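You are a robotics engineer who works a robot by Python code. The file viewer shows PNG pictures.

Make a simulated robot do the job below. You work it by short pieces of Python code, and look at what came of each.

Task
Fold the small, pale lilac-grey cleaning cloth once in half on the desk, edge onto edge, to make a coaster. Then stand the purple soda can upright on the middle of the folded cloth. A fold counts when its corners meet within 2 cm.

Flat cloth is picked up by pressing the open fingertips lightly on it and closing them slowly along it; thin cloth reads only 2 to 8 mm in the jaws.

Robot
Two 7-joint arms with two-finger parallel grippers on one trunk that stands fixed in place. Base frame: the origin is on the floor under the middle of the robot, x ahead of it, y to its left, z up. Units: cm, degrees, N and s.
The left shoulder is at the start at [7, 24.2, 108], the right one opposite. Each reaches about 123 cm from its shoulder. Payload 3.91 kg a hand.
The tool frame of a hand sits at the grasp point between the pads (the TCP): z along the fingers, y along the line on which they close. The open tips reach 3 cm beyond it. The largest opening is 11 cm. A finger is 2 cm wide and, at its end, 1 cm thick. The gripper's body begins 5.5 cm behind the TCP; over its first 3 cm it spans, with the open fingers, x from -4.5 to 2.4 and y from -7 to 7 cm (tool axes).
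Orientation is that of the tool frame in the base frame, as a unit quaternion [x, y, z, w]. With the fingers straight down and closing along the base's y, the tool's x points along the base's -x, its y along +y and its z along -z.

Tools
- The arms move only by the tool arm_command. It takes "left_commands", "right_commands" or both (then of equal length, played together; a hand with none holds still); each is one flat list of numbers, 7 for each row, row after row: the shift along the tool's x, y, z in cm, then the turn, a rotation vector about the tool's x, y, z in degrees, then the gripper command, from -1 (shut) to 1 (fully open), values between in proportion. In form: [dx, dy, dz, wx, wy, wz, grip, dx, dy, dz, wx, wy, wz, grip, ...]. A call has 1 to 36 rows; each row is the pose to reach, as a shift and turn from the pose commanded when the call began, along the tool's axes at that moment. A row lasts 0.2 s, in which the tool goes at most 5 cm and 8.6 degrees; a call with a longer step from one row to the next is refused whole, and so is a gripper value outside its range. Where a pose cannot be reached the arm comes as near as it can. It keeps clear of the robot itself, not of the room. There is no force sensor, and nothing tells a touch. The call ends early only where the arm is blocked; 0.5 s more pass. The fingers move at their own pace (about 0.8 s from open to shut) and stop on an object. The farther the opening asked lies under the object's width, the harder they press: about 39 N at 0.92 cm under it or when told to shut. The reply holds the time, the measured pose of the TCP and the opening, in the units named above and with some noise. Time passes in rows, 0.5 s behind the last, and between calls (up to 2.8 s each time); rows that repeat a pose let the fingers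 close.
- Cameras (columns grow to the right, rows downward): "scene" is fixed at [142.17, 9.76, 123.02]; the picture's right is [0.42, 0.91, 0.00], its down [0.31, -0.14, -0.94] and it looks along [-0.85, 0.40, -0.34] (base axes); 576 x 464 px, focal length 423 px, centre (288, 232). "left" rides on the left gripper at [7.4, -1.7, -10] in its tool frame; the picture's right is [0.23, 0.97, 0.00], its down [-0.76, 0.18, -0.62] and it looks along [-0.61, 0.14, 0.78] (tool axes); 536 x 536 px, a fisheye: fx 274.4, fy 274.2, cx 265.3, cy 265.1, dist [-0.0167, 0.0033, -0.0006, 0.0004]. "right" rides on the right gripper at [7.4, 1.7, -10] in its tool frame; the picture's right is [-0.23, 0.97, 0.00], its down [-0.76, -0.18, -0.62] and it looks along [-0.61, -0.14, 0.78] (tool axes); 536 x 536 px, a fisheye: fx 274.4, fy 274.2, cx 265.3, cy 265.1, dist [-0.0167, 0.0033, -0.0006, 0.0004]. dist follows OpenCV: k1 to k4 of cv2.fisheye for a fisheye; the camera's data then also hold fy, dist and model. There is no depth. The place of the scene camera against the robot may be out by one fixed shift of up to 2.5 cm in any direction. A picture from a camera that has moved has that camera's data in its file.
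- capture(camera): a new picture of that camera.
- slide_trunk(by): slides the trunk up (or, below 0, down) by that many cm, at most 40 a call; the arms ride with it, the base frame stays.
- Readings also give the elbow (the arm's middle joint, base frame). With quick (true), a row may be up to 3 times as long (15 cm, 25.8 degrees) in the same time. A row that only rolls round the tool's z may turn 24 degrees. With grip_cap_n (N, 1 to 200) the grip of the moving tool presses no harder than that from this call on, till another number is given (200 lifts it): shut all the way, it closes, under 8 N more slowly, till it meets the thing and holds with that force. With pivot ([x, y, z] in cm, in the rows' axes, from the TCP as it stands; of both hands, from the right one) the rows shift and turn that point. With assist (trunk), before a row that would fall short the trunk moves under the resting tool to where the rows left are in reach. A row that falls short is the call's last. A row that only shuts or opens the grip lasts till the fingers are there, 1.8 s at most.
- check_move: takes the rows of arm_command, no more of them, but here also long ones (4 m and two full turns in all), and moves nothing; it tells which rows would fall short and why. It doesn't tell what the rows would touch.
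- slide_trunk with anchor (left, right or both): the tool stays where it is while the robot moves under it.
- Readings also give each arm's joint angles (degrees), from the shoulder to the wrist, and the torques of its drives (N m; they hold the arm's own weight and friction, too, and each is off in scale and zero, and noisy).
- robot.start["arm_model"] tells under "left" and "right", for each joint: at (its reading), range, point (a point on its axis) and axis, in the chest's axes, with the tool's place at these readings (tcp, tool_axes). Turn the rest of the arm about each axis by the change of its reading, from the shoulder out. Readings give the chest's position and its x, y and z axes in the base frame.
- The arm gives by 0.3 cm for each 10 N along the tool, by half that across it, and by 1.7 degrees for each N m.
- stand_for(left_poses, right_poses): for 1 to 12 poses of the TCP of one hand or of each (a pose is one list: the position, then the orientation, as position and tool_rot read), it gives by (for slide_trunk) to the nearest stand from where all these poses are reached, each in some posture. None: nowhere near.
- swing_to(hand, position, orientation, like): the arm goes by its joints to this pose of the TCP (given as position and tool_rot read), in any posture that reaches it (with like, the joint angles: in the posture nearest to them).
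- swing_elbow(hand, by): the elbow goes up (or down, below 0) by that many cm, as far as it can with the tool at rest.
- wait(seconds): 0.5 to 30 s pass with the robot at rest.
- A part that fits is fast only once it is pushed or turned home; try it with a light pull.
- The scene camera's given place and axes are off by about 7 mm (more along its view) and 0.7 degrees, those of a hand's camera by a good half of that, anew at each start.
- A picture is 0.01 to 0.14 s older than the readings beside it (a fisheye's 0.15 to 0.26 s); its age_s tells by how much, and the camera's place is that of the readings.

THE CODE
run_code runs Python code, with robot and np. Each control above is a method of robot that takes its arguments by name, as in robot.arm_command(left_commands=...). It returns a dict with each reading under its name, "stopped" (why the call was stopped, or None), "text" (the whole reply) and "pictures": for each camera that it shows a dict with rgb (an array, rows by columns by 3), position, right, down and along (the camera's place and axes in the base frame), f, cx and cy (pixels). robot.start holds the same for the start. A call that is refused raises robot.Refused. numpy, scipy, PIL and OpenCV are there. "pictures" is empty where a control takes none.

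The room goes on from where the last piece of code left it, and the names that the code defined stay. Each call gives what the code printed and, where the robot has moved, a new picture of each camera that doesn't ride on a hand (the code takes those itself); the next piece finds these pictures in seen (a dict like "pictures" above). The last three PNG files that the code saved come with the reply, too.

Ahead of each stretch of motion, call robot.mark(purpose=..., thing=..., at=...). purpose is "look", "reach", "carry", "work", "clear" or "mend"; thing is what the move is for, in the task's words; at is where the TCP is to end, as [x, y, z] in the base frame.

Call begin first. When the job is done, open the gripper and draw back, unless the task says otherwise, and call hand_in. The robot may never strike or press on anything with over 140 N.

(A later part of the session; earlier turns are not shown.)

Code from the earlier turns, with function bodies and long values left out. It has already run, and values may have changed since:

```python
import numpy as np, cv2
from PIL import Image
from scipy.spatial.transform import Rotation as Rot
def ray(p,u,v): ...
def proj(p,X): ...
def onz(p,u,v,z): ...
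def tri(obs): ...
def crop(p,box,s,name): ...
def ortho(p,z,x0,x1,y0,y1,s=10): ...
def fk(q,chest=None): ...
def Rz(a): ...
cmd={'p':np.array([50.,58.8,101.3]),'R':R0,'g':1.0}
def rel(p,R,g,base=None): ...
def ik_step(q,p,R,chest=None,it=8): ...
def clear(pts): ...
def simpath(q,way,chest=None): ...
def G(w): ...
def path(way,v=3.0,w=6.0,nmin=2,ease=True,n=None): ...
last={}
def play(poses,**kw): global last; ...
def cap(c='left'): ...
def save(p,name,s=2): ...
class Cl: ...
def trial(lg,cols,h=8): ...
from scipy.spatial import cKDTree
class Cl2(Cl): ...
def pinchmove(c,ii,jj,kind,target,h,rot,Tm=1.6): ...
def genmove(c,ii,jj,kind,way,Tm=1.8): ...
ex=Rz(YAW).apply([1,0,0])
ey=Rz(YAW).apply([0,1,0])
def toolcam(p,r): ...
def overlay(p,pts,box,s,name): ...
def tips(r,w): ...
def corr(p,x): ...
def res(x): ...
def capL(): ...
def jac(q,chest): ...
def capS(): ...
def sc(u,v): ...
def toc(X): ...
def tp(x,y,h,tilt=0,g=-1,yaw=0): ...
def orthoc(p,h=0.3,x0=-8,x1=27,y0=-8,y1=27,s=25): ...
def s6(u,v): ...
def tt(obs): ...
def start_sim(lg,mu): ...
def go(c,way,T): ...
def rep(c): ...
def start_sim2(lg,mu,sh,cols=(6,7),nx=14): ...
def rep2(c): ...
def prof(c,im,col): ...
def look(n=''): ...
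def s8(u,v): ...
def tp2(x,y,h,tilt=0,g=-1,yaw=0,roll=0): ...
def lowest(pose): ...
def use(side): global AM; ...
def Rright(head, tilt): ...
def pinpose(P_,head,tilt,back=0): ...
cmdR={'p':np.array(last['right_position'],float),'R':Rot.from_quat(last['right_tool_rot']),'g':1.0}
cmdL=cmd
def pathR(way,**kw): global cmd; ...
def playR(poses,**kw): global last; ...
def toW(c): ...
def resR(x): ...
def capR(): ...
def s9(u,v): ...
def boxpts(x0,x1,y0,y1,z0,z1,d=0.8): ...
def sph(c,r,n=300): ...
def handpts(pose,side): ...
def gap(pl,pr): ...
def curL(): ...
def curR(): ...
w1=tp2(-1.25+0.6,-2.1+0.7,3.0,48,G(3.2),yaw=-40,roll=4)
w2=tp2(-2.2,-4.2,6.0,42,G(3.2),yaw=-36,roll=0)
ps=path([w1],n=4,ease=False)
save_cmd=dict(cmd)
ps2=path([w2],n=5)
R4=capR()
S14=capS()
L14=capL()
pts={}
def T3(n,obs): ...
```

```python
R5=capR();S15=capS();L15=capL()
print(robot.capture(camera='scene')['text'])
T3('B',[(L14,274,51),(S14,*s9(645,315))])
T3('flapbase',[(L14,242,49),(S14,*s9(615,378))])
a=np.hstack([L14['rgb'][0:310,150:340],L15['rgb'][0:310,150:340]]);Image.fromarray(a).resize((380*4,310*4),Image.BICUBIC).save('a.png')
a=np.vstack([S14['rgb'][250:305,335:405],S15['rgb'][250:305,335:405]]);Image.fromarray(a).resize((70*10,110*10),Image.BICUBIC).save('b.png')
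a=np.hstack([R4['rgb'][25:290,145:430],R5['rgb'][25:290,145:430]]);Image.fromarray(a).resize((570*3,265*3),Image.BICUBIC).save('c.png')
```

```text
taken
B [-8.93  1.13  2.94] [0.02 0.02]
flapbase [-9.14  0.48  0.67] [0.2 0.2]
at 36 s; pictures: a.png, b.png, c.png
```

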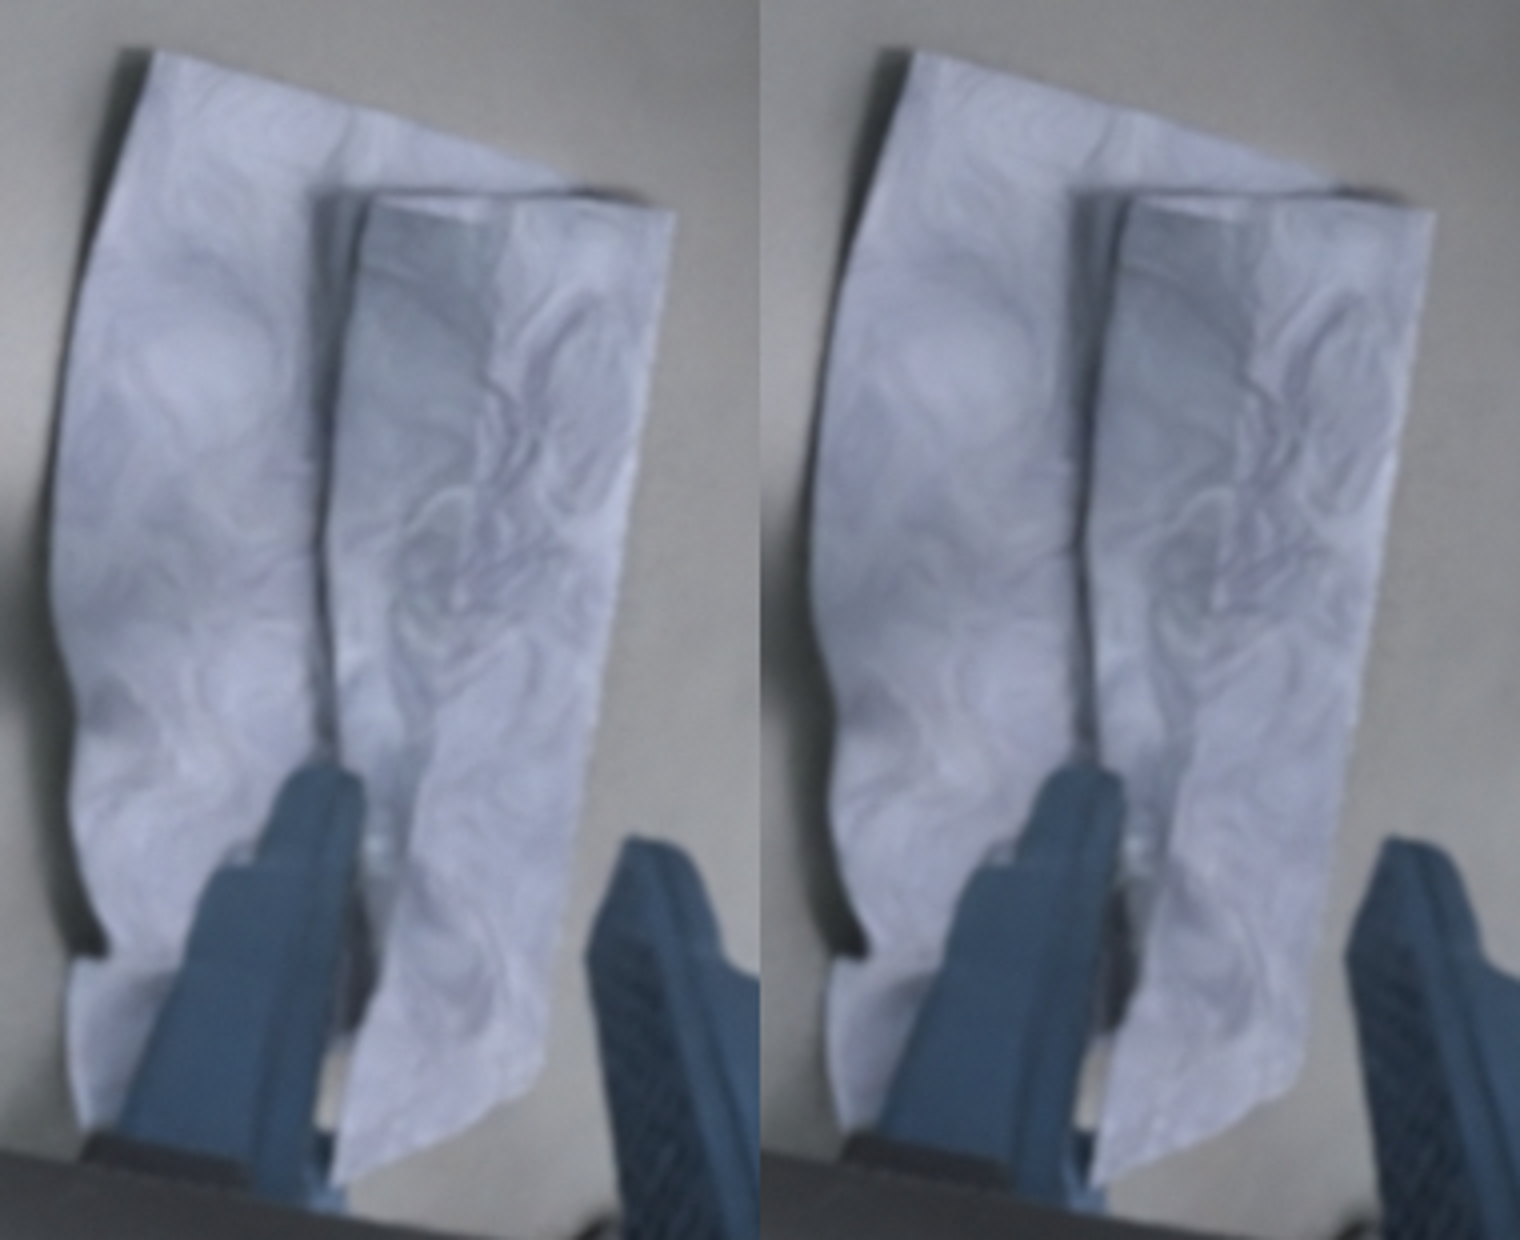

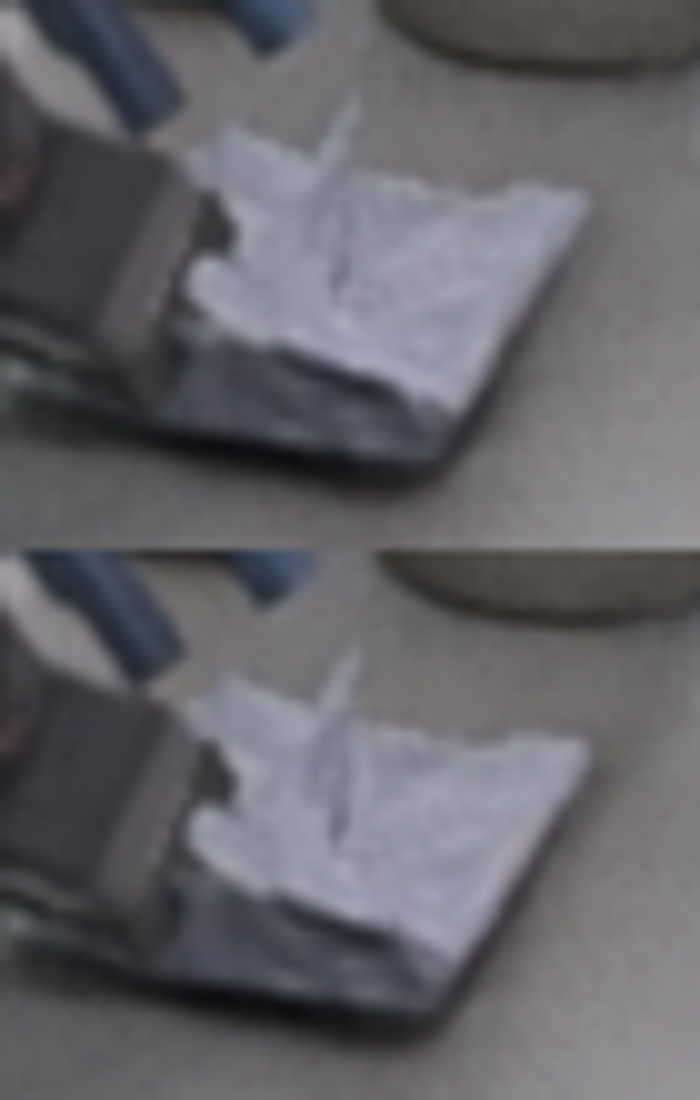

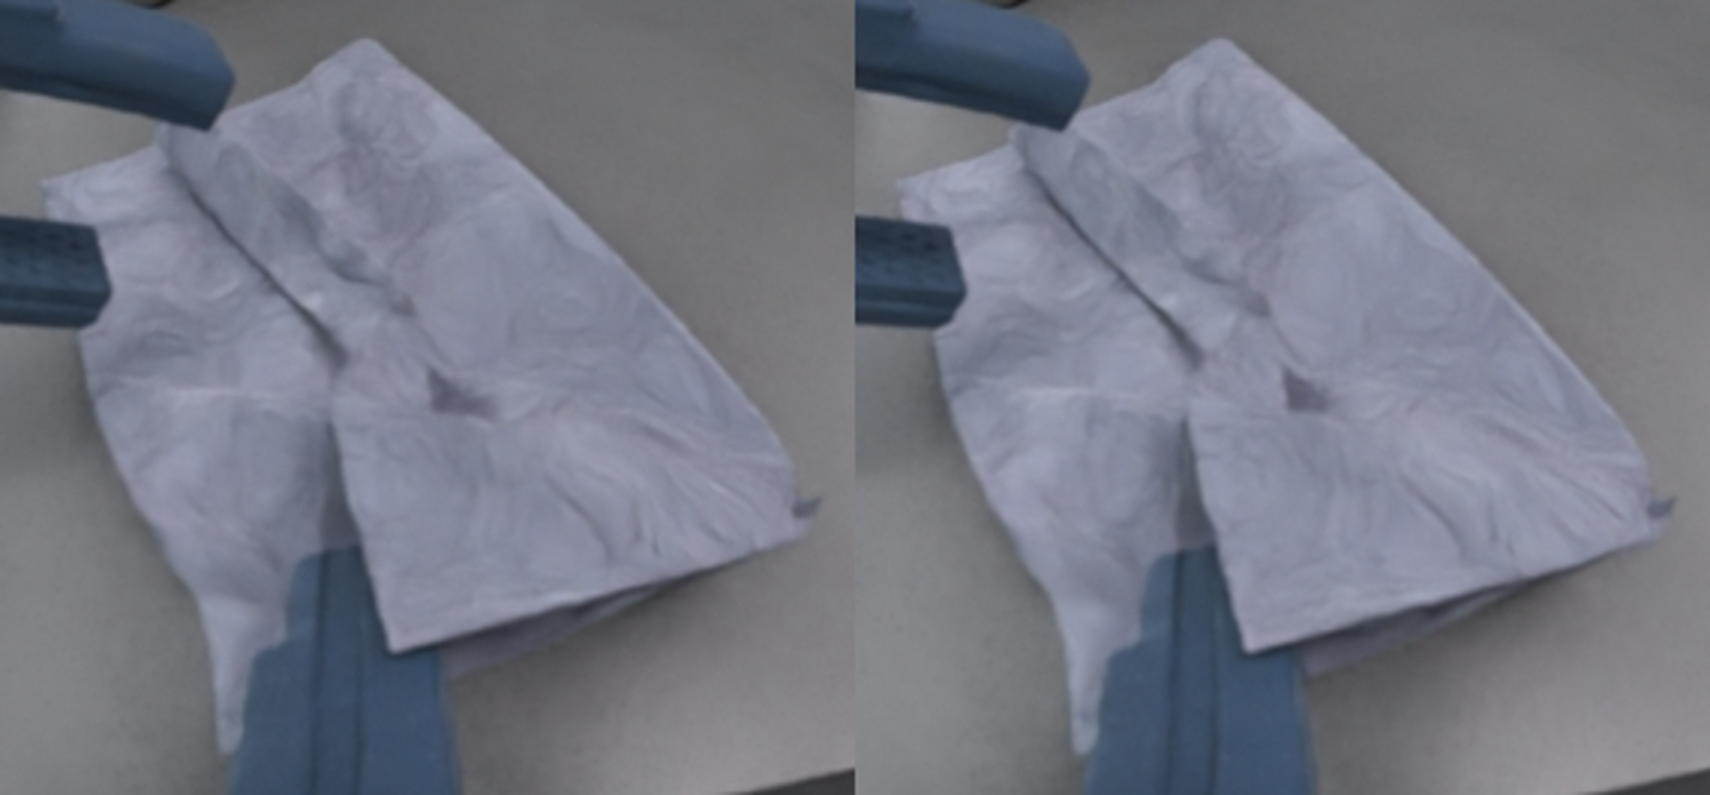

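```python
Ab=np.array([-12.56,-1.37]);nn=np.array([0.569,0.822]);ll=np.array([0.822,-0.569])
def tob(c): c=np.array(c,float);return np.array([(c[:2]-Ab)@nn,(c[:2]-Ab)@ll,c[2]]).round(2)
def bW(a,l,h): c=Ab+a*nn+l*ll;return toW([c[0],c[1],h])
for k,v in pts.items(): print(k,tob(v))
box=(200,170,300,310);s=8
im=np.array(Image.fromarray(L15['rgb']).crop(box).resize((800,1120),Image.BICUBIC))
for (u,v),col in zip(((256,160),(259,182),(264,205),(269,223),(275,242)),((255,0,0),(0,255,0),(255,255,0),(255,0,255),(0,255,255))):
    print((u,v),[tob(toc(onz(R5,u,v,75+h))).tolist() for h in (1,2,3,4)])
    for h in (1,2,3,4,5):
        q=proj(L15,onz(R5,u,v,75+h))[0];c=(int((q[0]+.5-box[0])*s),int((q[1]+.5-box[1])*s));cv2.circle(im,c,3,col,-1);cv2.putText(im,str(h),(c[0]+3,c[1]),0,0.4,col,1)
Image.fromarray(im).save('a.png')
box=(335,255,395,305);s=16
im=np.array(Image.fromarray(S15['rgb']).crop(box).resize((960,800),Image.BICUBIC))
for (u,v),col in zip(((256,160),(259,182),(264,205),(269,223),(275,242)),((255,0,0),(0,255,0),(255,255,0),(255,0,255),(0,255,255))):
    for h in (1,2,3,4,5):
        q=proj(S15,onz(R5,u,v,75+h))[0];c=(int((q[0]+.5-box[0])*s),int((q[1]+.5-box[1])*s));cv2.circle(im,c,3,col,-1);cv2.putText(im,str(h),(c[0]+3,c[1]),0,0.4,col,1)
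Image.fromarray(im).save('b.png')
Rm=Rot.from_quat(last['right_tool_rot']);pm=np.array(last['right_position'])
print('right tip corners',[tob(toc(pm+Rm.apply([x,y,3]))).tolist() for x in (-.95,.95) for y in (-1.1,1.1)])
```

```text
A [0.   0.   0.54]
B [4.12 1.56 2.94]
hAB [10.28  0.11  0.8 ]
C [ 3.87 18.37  4.37]
hDC [11.3  19.01  2.97]
flapbase [3.47 1.76 0.67]
D [1.000e-02 1.779e+01 2.000e-01]
(256, 160) [[4.64, 12.28, 1.0], [4.6, 12.92, 2.0], [4.58, 13.57, 3.0], [4.55, 14.21, 4.0]]
(259, 182) [[4.26, 13.76, 1.0], [4.25, 14.3, 2.0], [4.26, 14.84, 3.0], [4.25, 15.38, 4.0]]
(264, 205) [[3.99, 15.22, 1.0], [4.01, 15.66, 2.0], [4.03, 16.09, 3.0], [4.04, 16.54, 4.0]]
(269, 223) [[3.85, 16.31, 1.0], [3.88, 16.67, 2.0], [3.91, 17.03, 3.0], [3.94, 17.39, 4.0]]
(275, 242) [[3.75, 17.43, 1.0], [3.78, 17.71, 2.0], [3.82, 17.99, 3.0], [3.86, 18.27, 4.0]]
right tip corners [[2.5, 16.53, 0.05], [4.64, 17.03, 0.05], [2.79, 15.3, 1.47], [4.93, 15.8, 1.46]]
at 36 s; pictures: a.png, b.png
```

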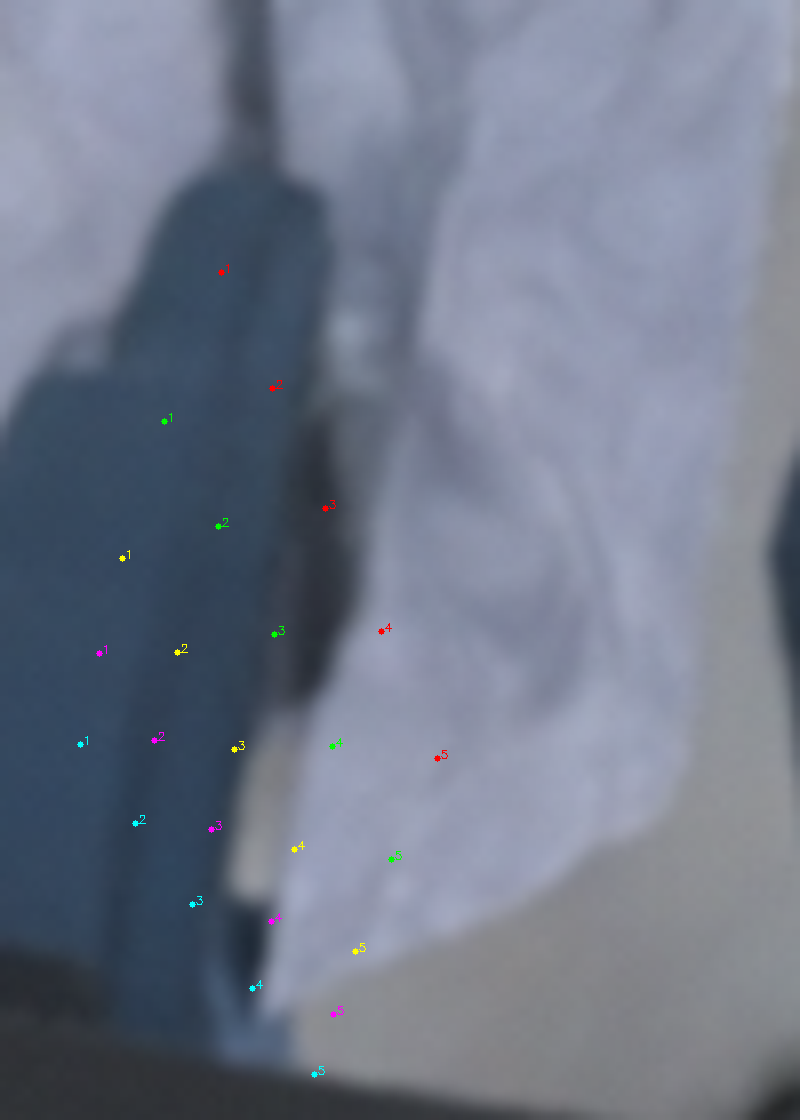

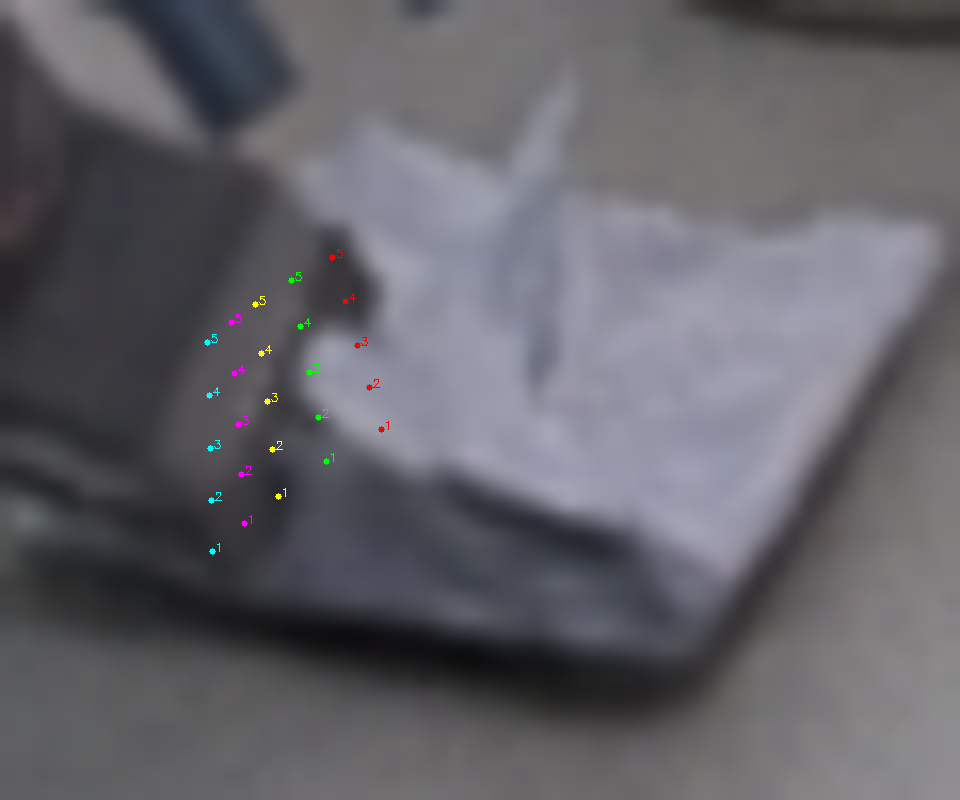

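```python
BY=-34.7
def tb(a,l,h,tilt,g,dyaw=0,roll=0):
    c=Ab+a*nn+l*ll;return tp2(c[0],c[1],h,tilt,g,BY+dyaw,roll)
gL=tb(6.0,13.9,3.1,55,G(3.0));pre=tb(2.6,13.2,5.5,52,G(3.0))
pinD=pinpose(bW(7.3,16.3,-0.4),118,52)
pull=tb(1.7,13.5,2.6,52,-1)
for n,a,b in (('pre',pre,curR()),('grip',gL,curR()),('gripc',(gL[0],gL[1],-1),pinD),('pull',pull,pinD)):
    print(n,gap(a,b),round(lowest(a),1),round(lowest(b),1))
simpath(last['left_joint angles'],[(p.round(1).tolist(),R) for p,R,g in (pre,gL,pull)])
for hd,tl in ((114,48),(114,54),(120,54),(126,54)):
    w=[pinpose(bW(3.6,16.8,0.4),114,48),pinpose(bW(7.3,16.3,0.4),hd,tl),pinpose(bW(7.3,16.3,-0.4),hd,tl)]
    print(hd,tl,robot.check_move(right_commands=[float(x) for p in w for x in rel(*p,base=cmdR)])['text'])
```

```text
pre [(2.2, 'bump', 'body'), (2.9, 'fing', 'fing')] 5.2 2.6
grip [(0.7, 'fing', 'fing'), (0.8, 'bump', 'body')] 2.2 2.6
gripc [(1.1, 'fing', 'fing'), (1.4, 'bump', 'body')] 2.2 2.0
pull [(4.1, 'bump', 'body'), (4.2, 'fing', 'fing')] 2.3 2.0
[60.2, 61.9, 82.3] [-26. 128. -17. 128.  18. -52.  48.] elbow [ 25.  67. 136.] {'big': 27.6, 'green': 23.5, 'straw': 11.3, 'cup': 12.8}
[63.2, 63.3, 79.8] [-33. 126. -12. 124.  15. -54.  48.] elbow [ 27.  69. 132.] {'big': 25.3, 'green': 21.6, 'straw': 11.0, 'cup': 12.4}
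[59.7, 61.1, 79.4] [-30. 126. -15. 128.  16. -55.  48.] elbow [ 26.  69. 133.] {'big': 27.1, 'green': 22.6, 'straw': 9.8, 'cup': 11.2}
114 48 right hand would fall short: row 2, 3 (row 2: joint 2 at its end (1 is at the shoulder); short by 3.0 cm and 0.0 degrees; no clear posture reaches the last pose from here; it does with the tool turned by [4.0, -9.0, -11.0] degrees about the base axes; with assist the robot looks for a place from which the rows are in reach)
114 54 right hand would fall short: row 2, 3 (row 2: joint 2 at its end (1 is at the shoulder); short by 2.6 cm and 4.0 degrees; no clear posture reaches the last pose from here; it does with the tool turned by [4.0, -8.0, -12.0] degrees about the base axes; with assist the robot looks for a place from which the rows are in reach)
120 54 right hand would fall short: row 2, 3 (row 2: joint 2 at its end (1 is at the shoulder); short by 3.1 cm and 7.0 degrees; no clear posture reaches the last pose from here; it does with the tool turned by [9.0, -15.0, -24.0] degrees about the base axes; with assist the robot looks for a place from which the rows are in reach)
126 54 right hand would fall short: row 2, 3 (row 2: joint 2 at its end (1 is at the shoulder); short by 3.5 cm and 12.0 degrees; no clear posture reaches the last pose from here; it does with the tool turned by [10.0, -14.0, -24.0] degrees about the base axes; with assist the robot looks for a place from which the rows are in reach)
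at 36 s; pictures: scene
```

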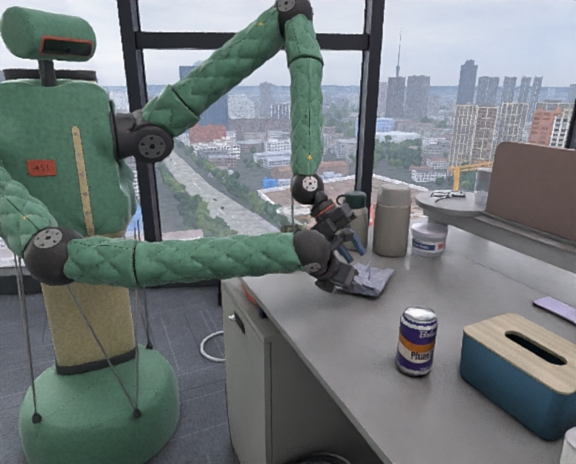

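```python
Ab0=Ab.copy()
for d in (np.array([2,-5.,0]),np.array([3,-7.,0])):
    Ab=Ab0+[d@ex,d@ey]
    r0=(cmdR['p']+d,cmdR['R'],-1)
    gL=tb(6.0,14.0,3.1,55,G(3.0),-4,-9);pre=tb(2.4,12.8,5.6,52,G(3.0),-4,-9);pull=tb(1.7,13.8,2.6,52,-1,-2,-3)
    for hd,tl in ((114,52),(122,52)):
        pinD=pinpose(bW(7.3,16.3,-0.4),hd,tl)
        w=[r0,pinpose(bW(7.3,16.3,0.4),hd,tl),pinD]
        print(d,hd,tl,robot.check_move(right_commands=[float(x) for p in w for x in rel(*p,base=cmdR)])['text'][:110])
    for n,a,b in (('pre',pre,r0),('grip',gL,r0),('gripc',(gL[0],gL[1],-1),pinD),('pull',pull,pinD)):
        print(n,gap(a,b),round(lowest(a),1),round(lowest(b),1))
    simpath(last['left_joint angles'],[(p.round(1).tolist(),R) for p,R,g in (pre,gL,pull)])
Ab=Ab0.copy()
```

```text
[ 2. -5.  0.] 114 52 every row is in reach
[ 2. -5.  0.] 122 52 right hand would fall short: row 2, 3 (row 2: joint 2 at its end (1 is at the shoulder); short by 0.4 cm and 1
pre [(3.4, 'fing', 'fing'), (3.9, 'bump', 'body')] 4.9 2.6
grip [(0.5, 'fing', 'fing'), (1.9, 'bump', 'body')] 1.9 2.6
gripc [(1.2, 'fing', 'fing'), (3.2, 'bump', 'body')] 1.9 2.0
pull [(4.1, 'fing', 'fing'), (4.9, 'bump', 'body')] 2.2 2.0
[61.5, 57.4, 82.4] [-25. 122. -13. 130.  14. -50.  49.] elbow [ 22.  71. 132.] {'big': 28.3, 'green': 23.7, 'straw': 10.5, 'cup': 13.3}
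[65.1, 58.6, 79.8] [-33. 120.  -6. 125.  10. -53.  49.] elbow [ 25.  71. 128.] {'big': 25.7, 'green': 21.6, 'straw': 10.0, 'cup': 12.8}
[61.7, 56.0, 79.4] [-35. 125.  -7. 130.  17. -58.  48.] elbow [ 27.  69. 131.] {'big': 29.2, 'green': 24.9, 'straw': 11.7, 'cup': 13.8}
[ 3. -7.  0.] 114 52 every row is in reach
[ 3. -7.  0.] 122 52 every row is in reach
pre [(3.4, 'fing', 'fing'), (3.9, 'bump', 'body')] 4.9 2.6
grip [(0.5, 'fing', 'fing'), (1.9, 'bump', 'body')] 1.9 2.6
gripc [(1.2, 'fing', 'fing'), (3.2, 'bump', 'body')] 1.9 2.0
pull [(4.1, 'fing', 'fing'), (4.9, 'bump', 'body')] 2.2 2.0
[62.5, 55.4, 82.4] [-28. 124.  -9. 130.  15. -52.  50.] elbow [ 24.  70. 132.] {'big': 29.5, 'green': 25.3, 'straw': 12.1, 'cup': 14.9}
[66.1, 56.6, 79.8] [-37. 122.  -3. 125.  12. -54.  51.] elbow [ 27.  70. 129.] {'big': 27.1, 'green': 23.3, 'straw': 11.7, 'cup': 14.3}
[62.7, 54.0, 79.4] [-38. 127.  -3. 130.  18. -59.  49.] elbow [ 30.  68. 131.] {'big': 30.5, 'green': 26.6, 'straw': 13.6, 'cup': 15.6}
at 36 s; pictures: scene
```

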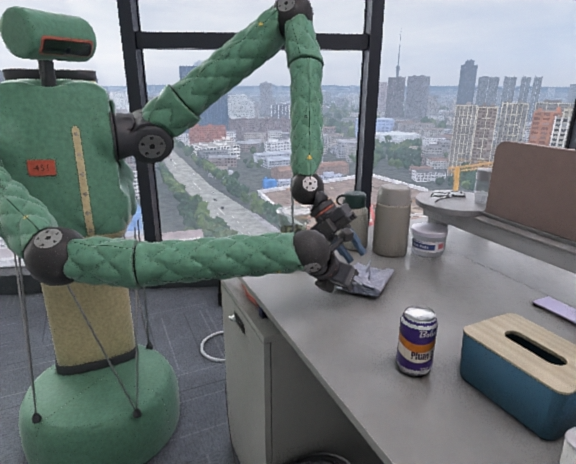

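```python
def play2(pl,pr,**kw):
    global last
    r=robot.arm_command(left_commands=[float(x) for p in pl for x in rel(*p,base=cmdL)],right_commands=[float(x) for p in pr for x in rel(*p,base=cmdR)],**kw);last=r
    for c,p,s in ((cmdL,pl[-1],'left'),(cmdR,pr[-1],'right')):
        c.update(p=np.array(p[0],float),R=p[1],g=p[2]);Rm=Rot.from_quat(r[s+'_tool_rot'])
        print(s,r[s+'_position'],'err',(np.array(r[s+'_position'])-p[0]).round(2),'rot',np.degrees((Rm*p[1].inv()).as_rotvec()).round(1),'w',r[s+'_grip_width'],'q',r[s+'_joint angles'],'tau',r[s+'_joint torques'])
    print('stopped',r['stopped'],'t',r['time'],'chest',r['chest position'],clear(fk(r['left_joint angles'],r['chest position'])[2]))
    return r
d=np.array([3,-7.,0]);Ab=Ab0+[d@ex,d@ey]
pre=tb(2.4,12.8,5.6,52,G(3.0),-4,-9)
pl=path([pre],n=8);pr=pathR([(cmdR['p']+d+[0,0,0.03],cmdR['R'],-1)],n=8)
print([gap(a,b)[0][0] for a,b in zip(pl,pr)])
robot.mark(purpose='mend',thing='cleaning cloth (short far corner)',at=[float(k) for k in pre[0]])
r=play2(pl,pr)
def look3():
    R_=capR();S_=capS();L_=capL();save(R_,'a.png');crop(S_,(270,225,400,335),8,'b.png');save(L_,'c.png');return L_,R_,S_
def s10(u,v): return (270+u/8-.5,225+v/8-.5)
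L16,R16,S16=look3()
```

```text
[5.1, 4.9, 4.5, 4.2, 3.9, 3.7, 3.5, 3.3]
left [62.39, 55.35, 82.73] err [-0.14 -0.1   0.31] rot [-0.1  0.2  0.1] w 3.06 q [-26.1, 124.2, -10.6, 131.9, 15.9, -52.8, 49.6] tau [21.43, 30.76, 11.42, 0.25, -0.5, -0.2, 0.06]
right [68.57, 52.58, 77.86] err [-0.21  0.05  0.52] rot [ 0.  -0.1  0.1] w 0.0 q [69.0, -14.2, -79.1, 60.8, 99.5, -58.7, 128.7] tau [50.7, -9.03, 15.28, 6.7, 0.13, -0.43, 0.05]
stopped None t 38.3 chest [1.08, 0.53, 107.82] {'big': 30.4, 'green': 26.1, 'straw': 12.6, 'cup': 15.5}
at 38 s; pictures: scene, a.png, b.png, c.png
```

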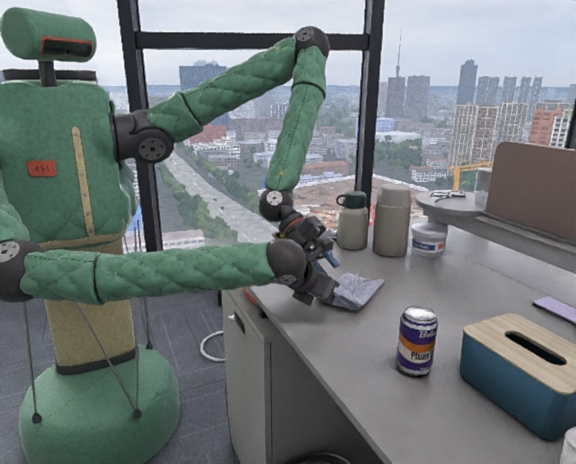

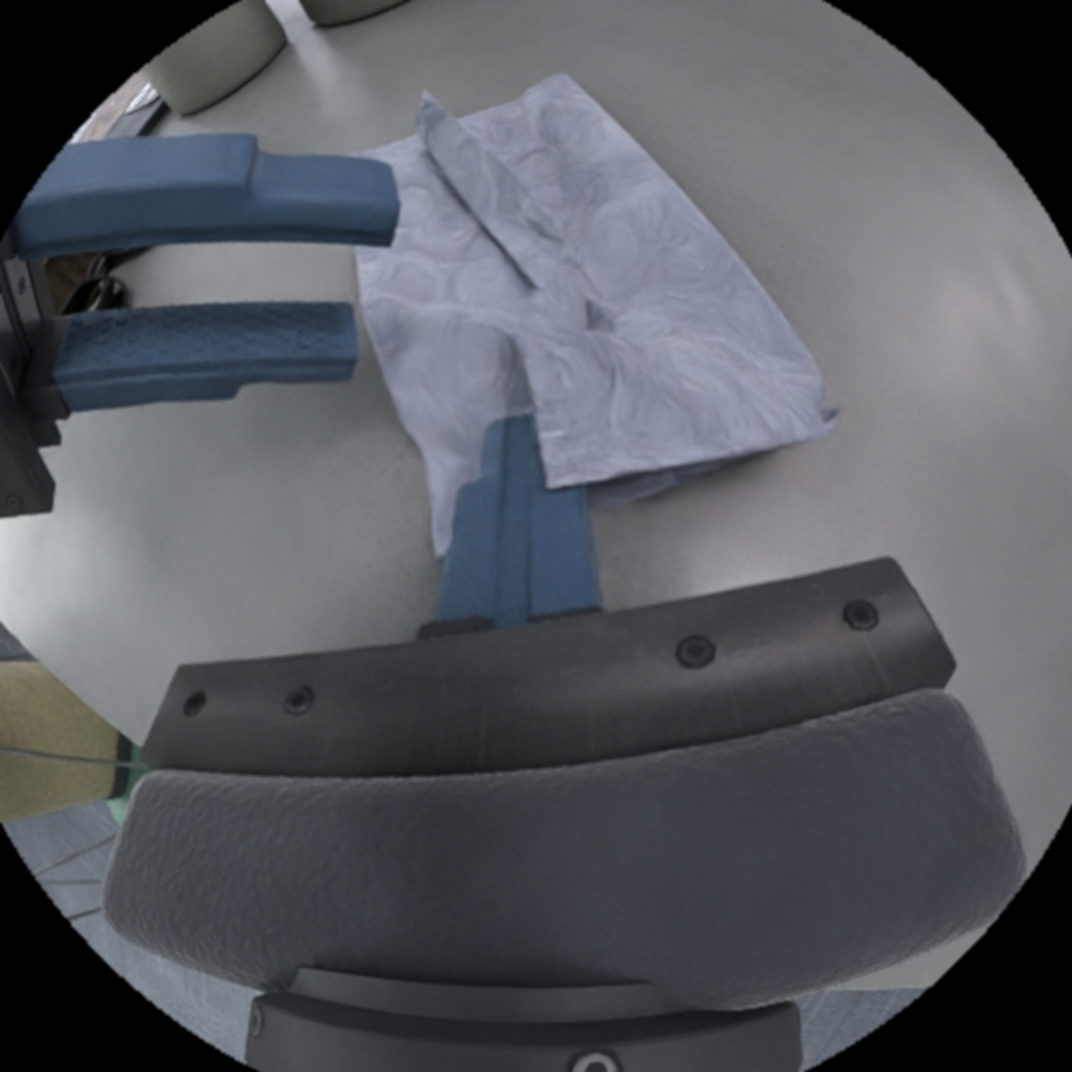

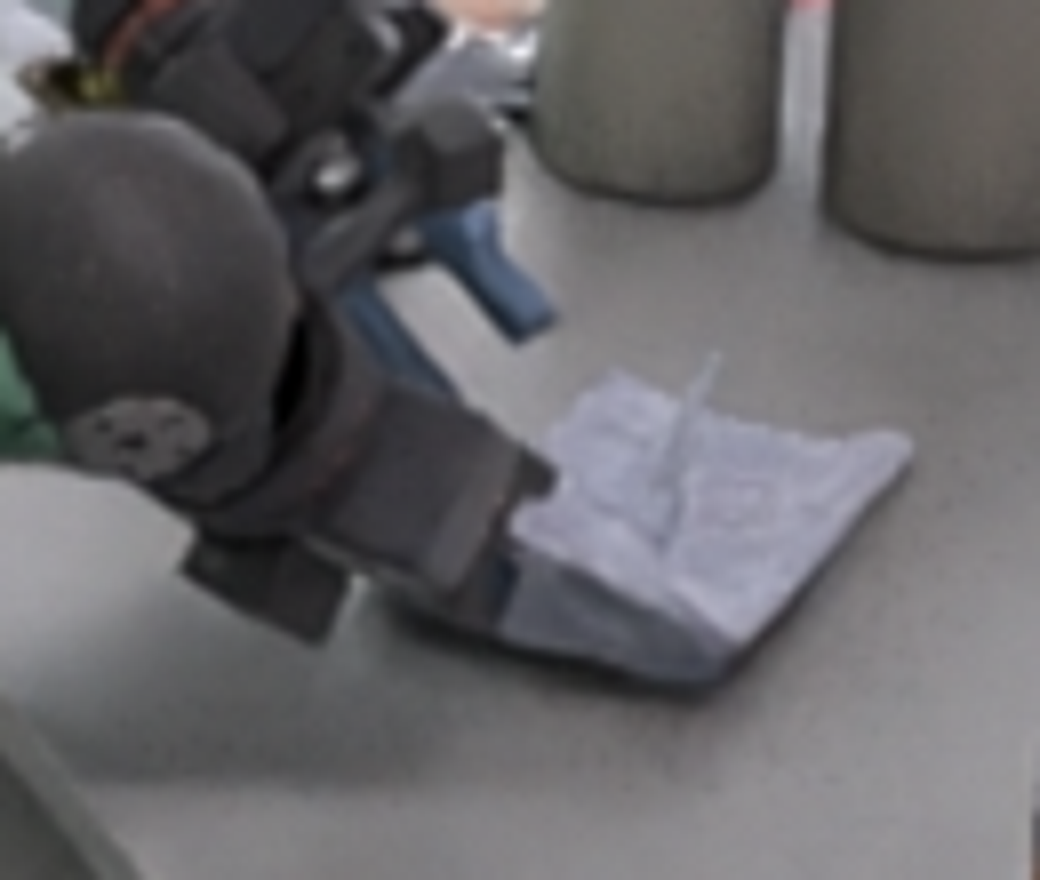

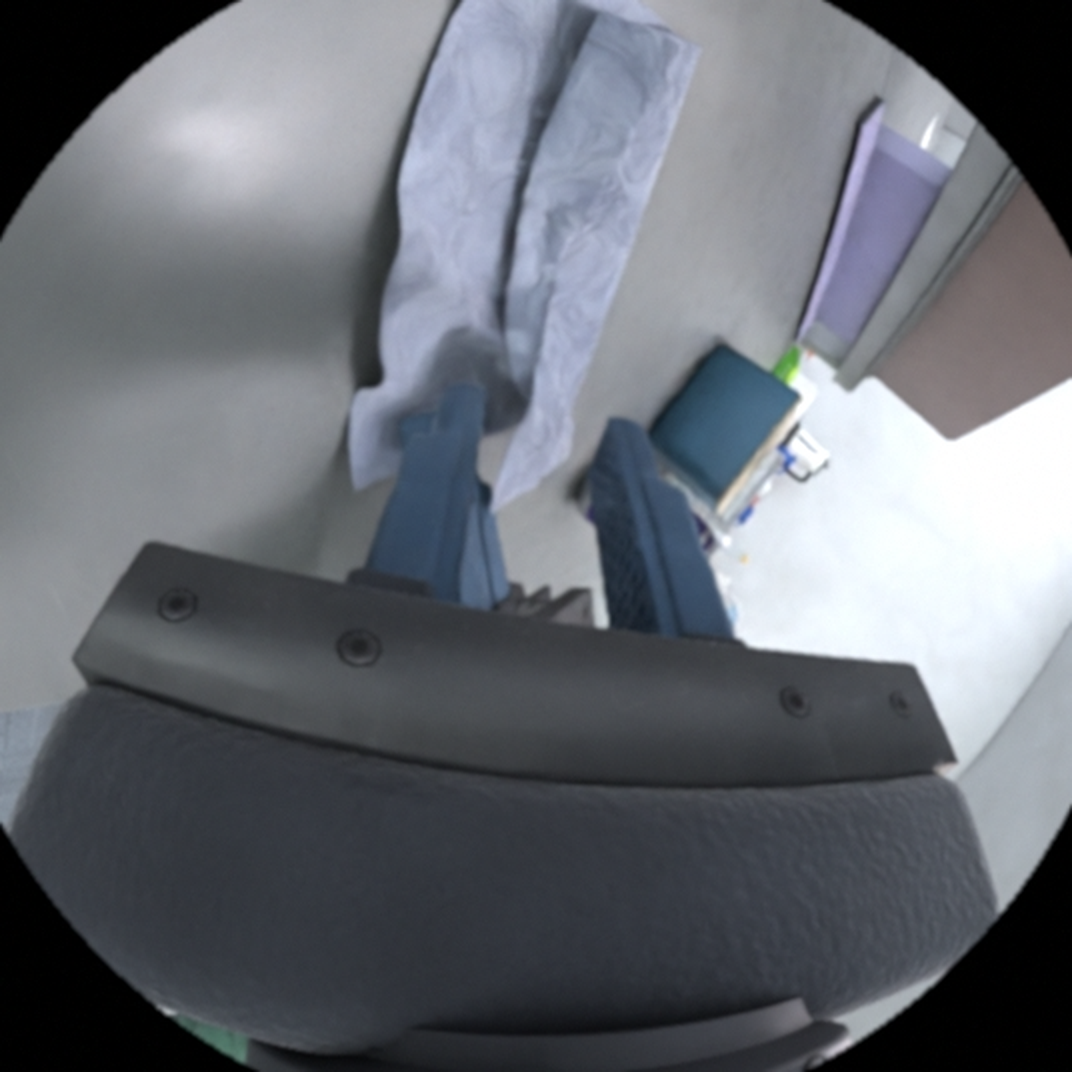

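```python
def B3(n,obs):
    X,e=tri(obs);pts[n]=toc(X);print(n,tob(toc(X)),np.round(e,2))
B3('C',[(L16,247,255),(R16,273.5,243.5)])
B3('D',[(L16,177.5,244),(R16,218,278)])
B3('B',[(R16,212.5,45),(S16,*s10(718,355))])
B3('hAB',[(L16,350,24),(R16,281,36),(S16,*s10(912,440))])
print('A',tob(toc(onz(S16,*s10(620,370),75.55))))
def epi(pa,pb,uvs,box,s,name,hs=(1,2,3,4,5)):
    im=np.array(Image.fromarray(pb['rgb']).crop(box).resize(((box[2]-box[0])*s,(box[3]-box[1])*s),Image.BICUBIC))
    for (u,v),col in zip(uvs,((255,0,0),(0,255,0),(255,255,0),(255,0,255),(0,255,255))):
        print((u,v),[tob(toc(onz(pa,u,v,75+h))).tolist() for h in hs])
        for h in hs:
            q=proj(pb,onz(pa,u,v,75+h))[0];c=(int((q[0]+.5-box[0])*s),int((q[1]+.5-box[1])*s));cv2.circle(im,c,3,col,-1);cv2.putText(im,str(h),(c[0]+3,c[1]),0,0.4,col,1)
    Image.fromarray(im).save(name)
epi(R16,L16,((262,160),(263.5,180),(267,205),(270,225)),(200,130,310,270),8,'a.png')
crop(R16,(200,100,340,260),6,'b.png')
```

```text
C [ 4.05 18.45  4.45] [0.19 0.19]
D [ 0.37 18.15  1.11] [0.06 0.06]
B [5.64 2.02 3.17] [0.09 0.09]
hAB [11.62  0.65  0.88] [0.04 0.09 0.07]
A [ 1.42 -0.62  0.55]
(262, 160) [[5.1, 12.6, 1.0], [5.05, 13.23, 2.0], [4.99, 13.86, 3.0], [4.93, 14.5, 4.0], [4.88, 15.13, 5.0]]
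(263.5, 180) [[4.68, 13.91, 1.0], [4.65, 14.45, 2.0], [4.63, 14.99, 3.0], [4.61, 15.53, 4.0], [4.58, 16.07, 5.0]]
(267, 205) [[4.29, 15.45, 1.0], [4.28, 15.88, 2.0], [4.29, 16.31, 3.0], [4.29, 16.73, 4.0], [4.3, 17.17, 5.0]]
(270, 225) [[4.0, 16.59, 1.0], [4.02, 16.94, 2.0], [4.04, 17.29, 3.0], [4.07, 17.64, 4.0], [4.09, 17.99, 5.0]]
at 38 s; pictures: a.png, b.png
```

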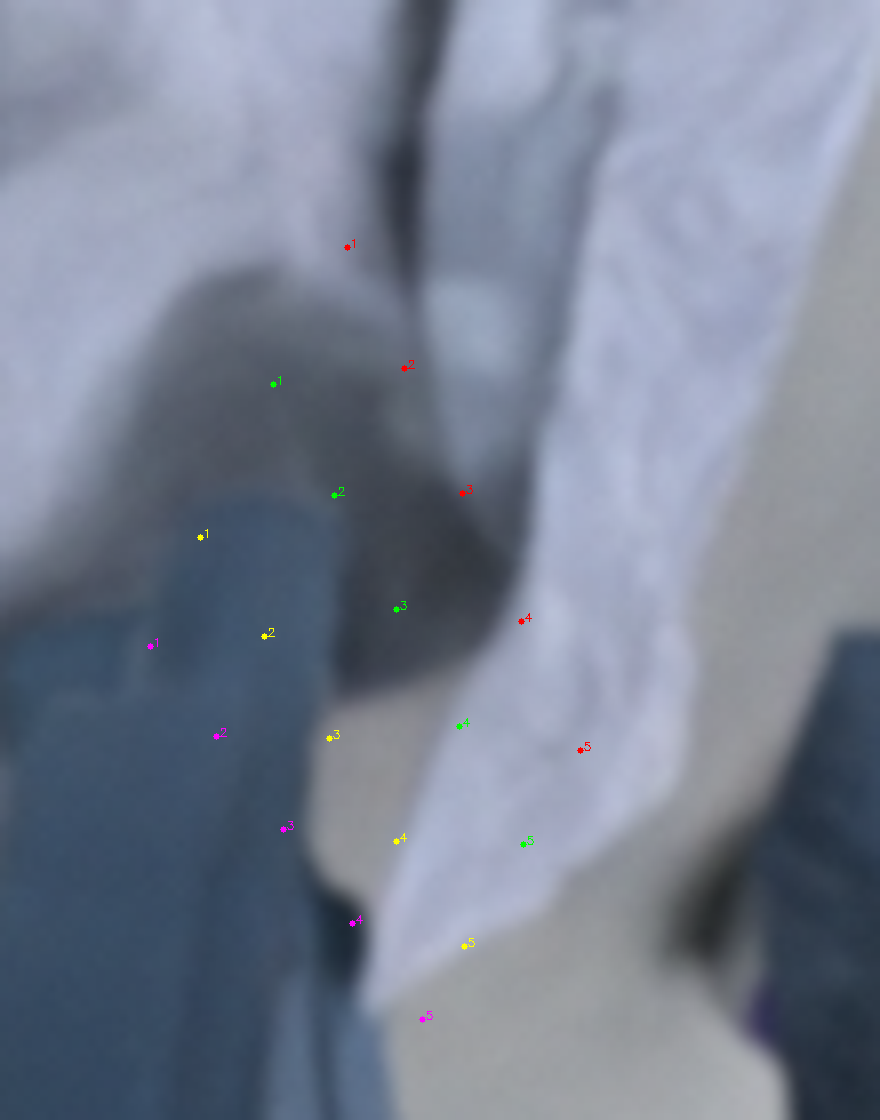

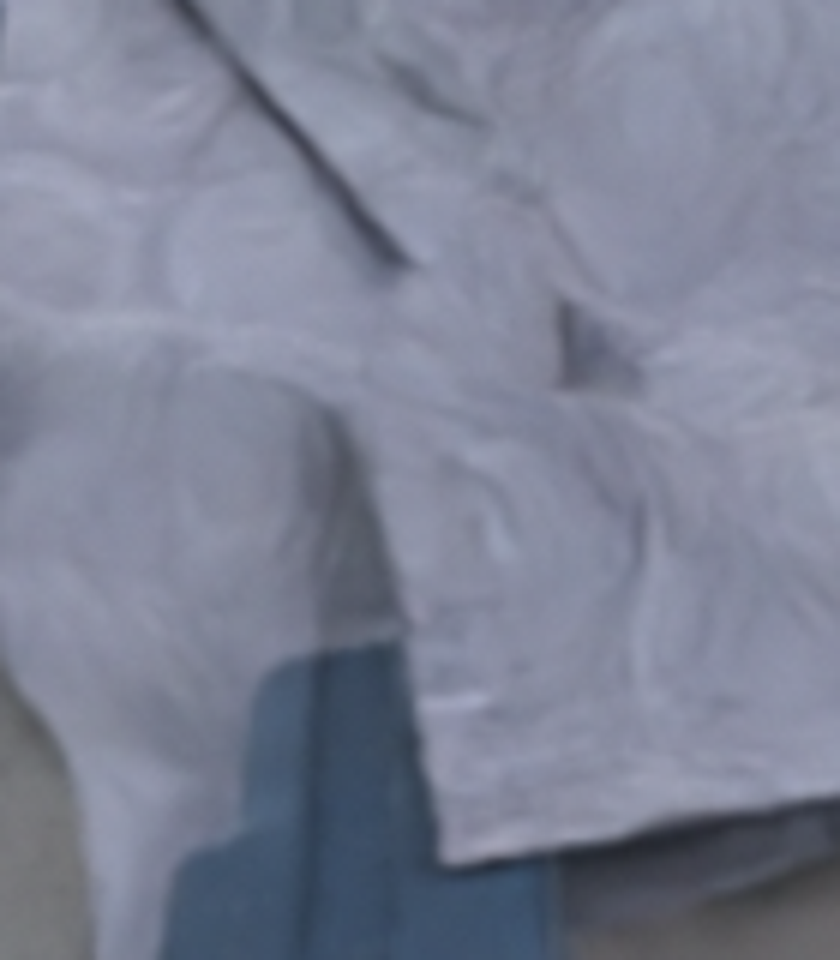

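```python
gL=tb(6.45,14.15,2.75,55,G(2.8),-4,-9)
mid=tb(4.0,13.7,4.3,54,G(2.9),-4,-9)
ps=path([mid,gL],v=1.2)
print([gap(a,curR())[0] for a in ps],lowest(gL))
robot.mark(purpose='reach',thing='cleaning cloth (top edge near the far corner)',at=[float(k) for k in gL[0]])
r=play(ps)
L17,R17,S17=look3()
```

```text
[(2.7, 'fing', 'fing'), (1.8, 'fing', 'fing'), (0.9, 'fing', 'fing'), (0.5, 'fing', 'fing'), (0.4, 'fing', 'fing'), (0.5, 'fing', 'fing')] 1.5264642689754027
stopped None t 39.9 pos [66.39, 56.7, 79.67] err [-0.11 -0.06  0.22] rot err [-0.1 -0.3  0.3] w 2.86
 elbow [26.71, 70.29, 128.68] q [-35.7, 122.0, -3.2, 126.3, 11.8, -55.3, 50.9] tau [23.58, 29.28, 13.49, -0.08, -0.34, -0.3, 0.1] chest [0.95, 0.64, 108.08]
at 40 s; pictures: scene, a.png, b.png, c.png
```

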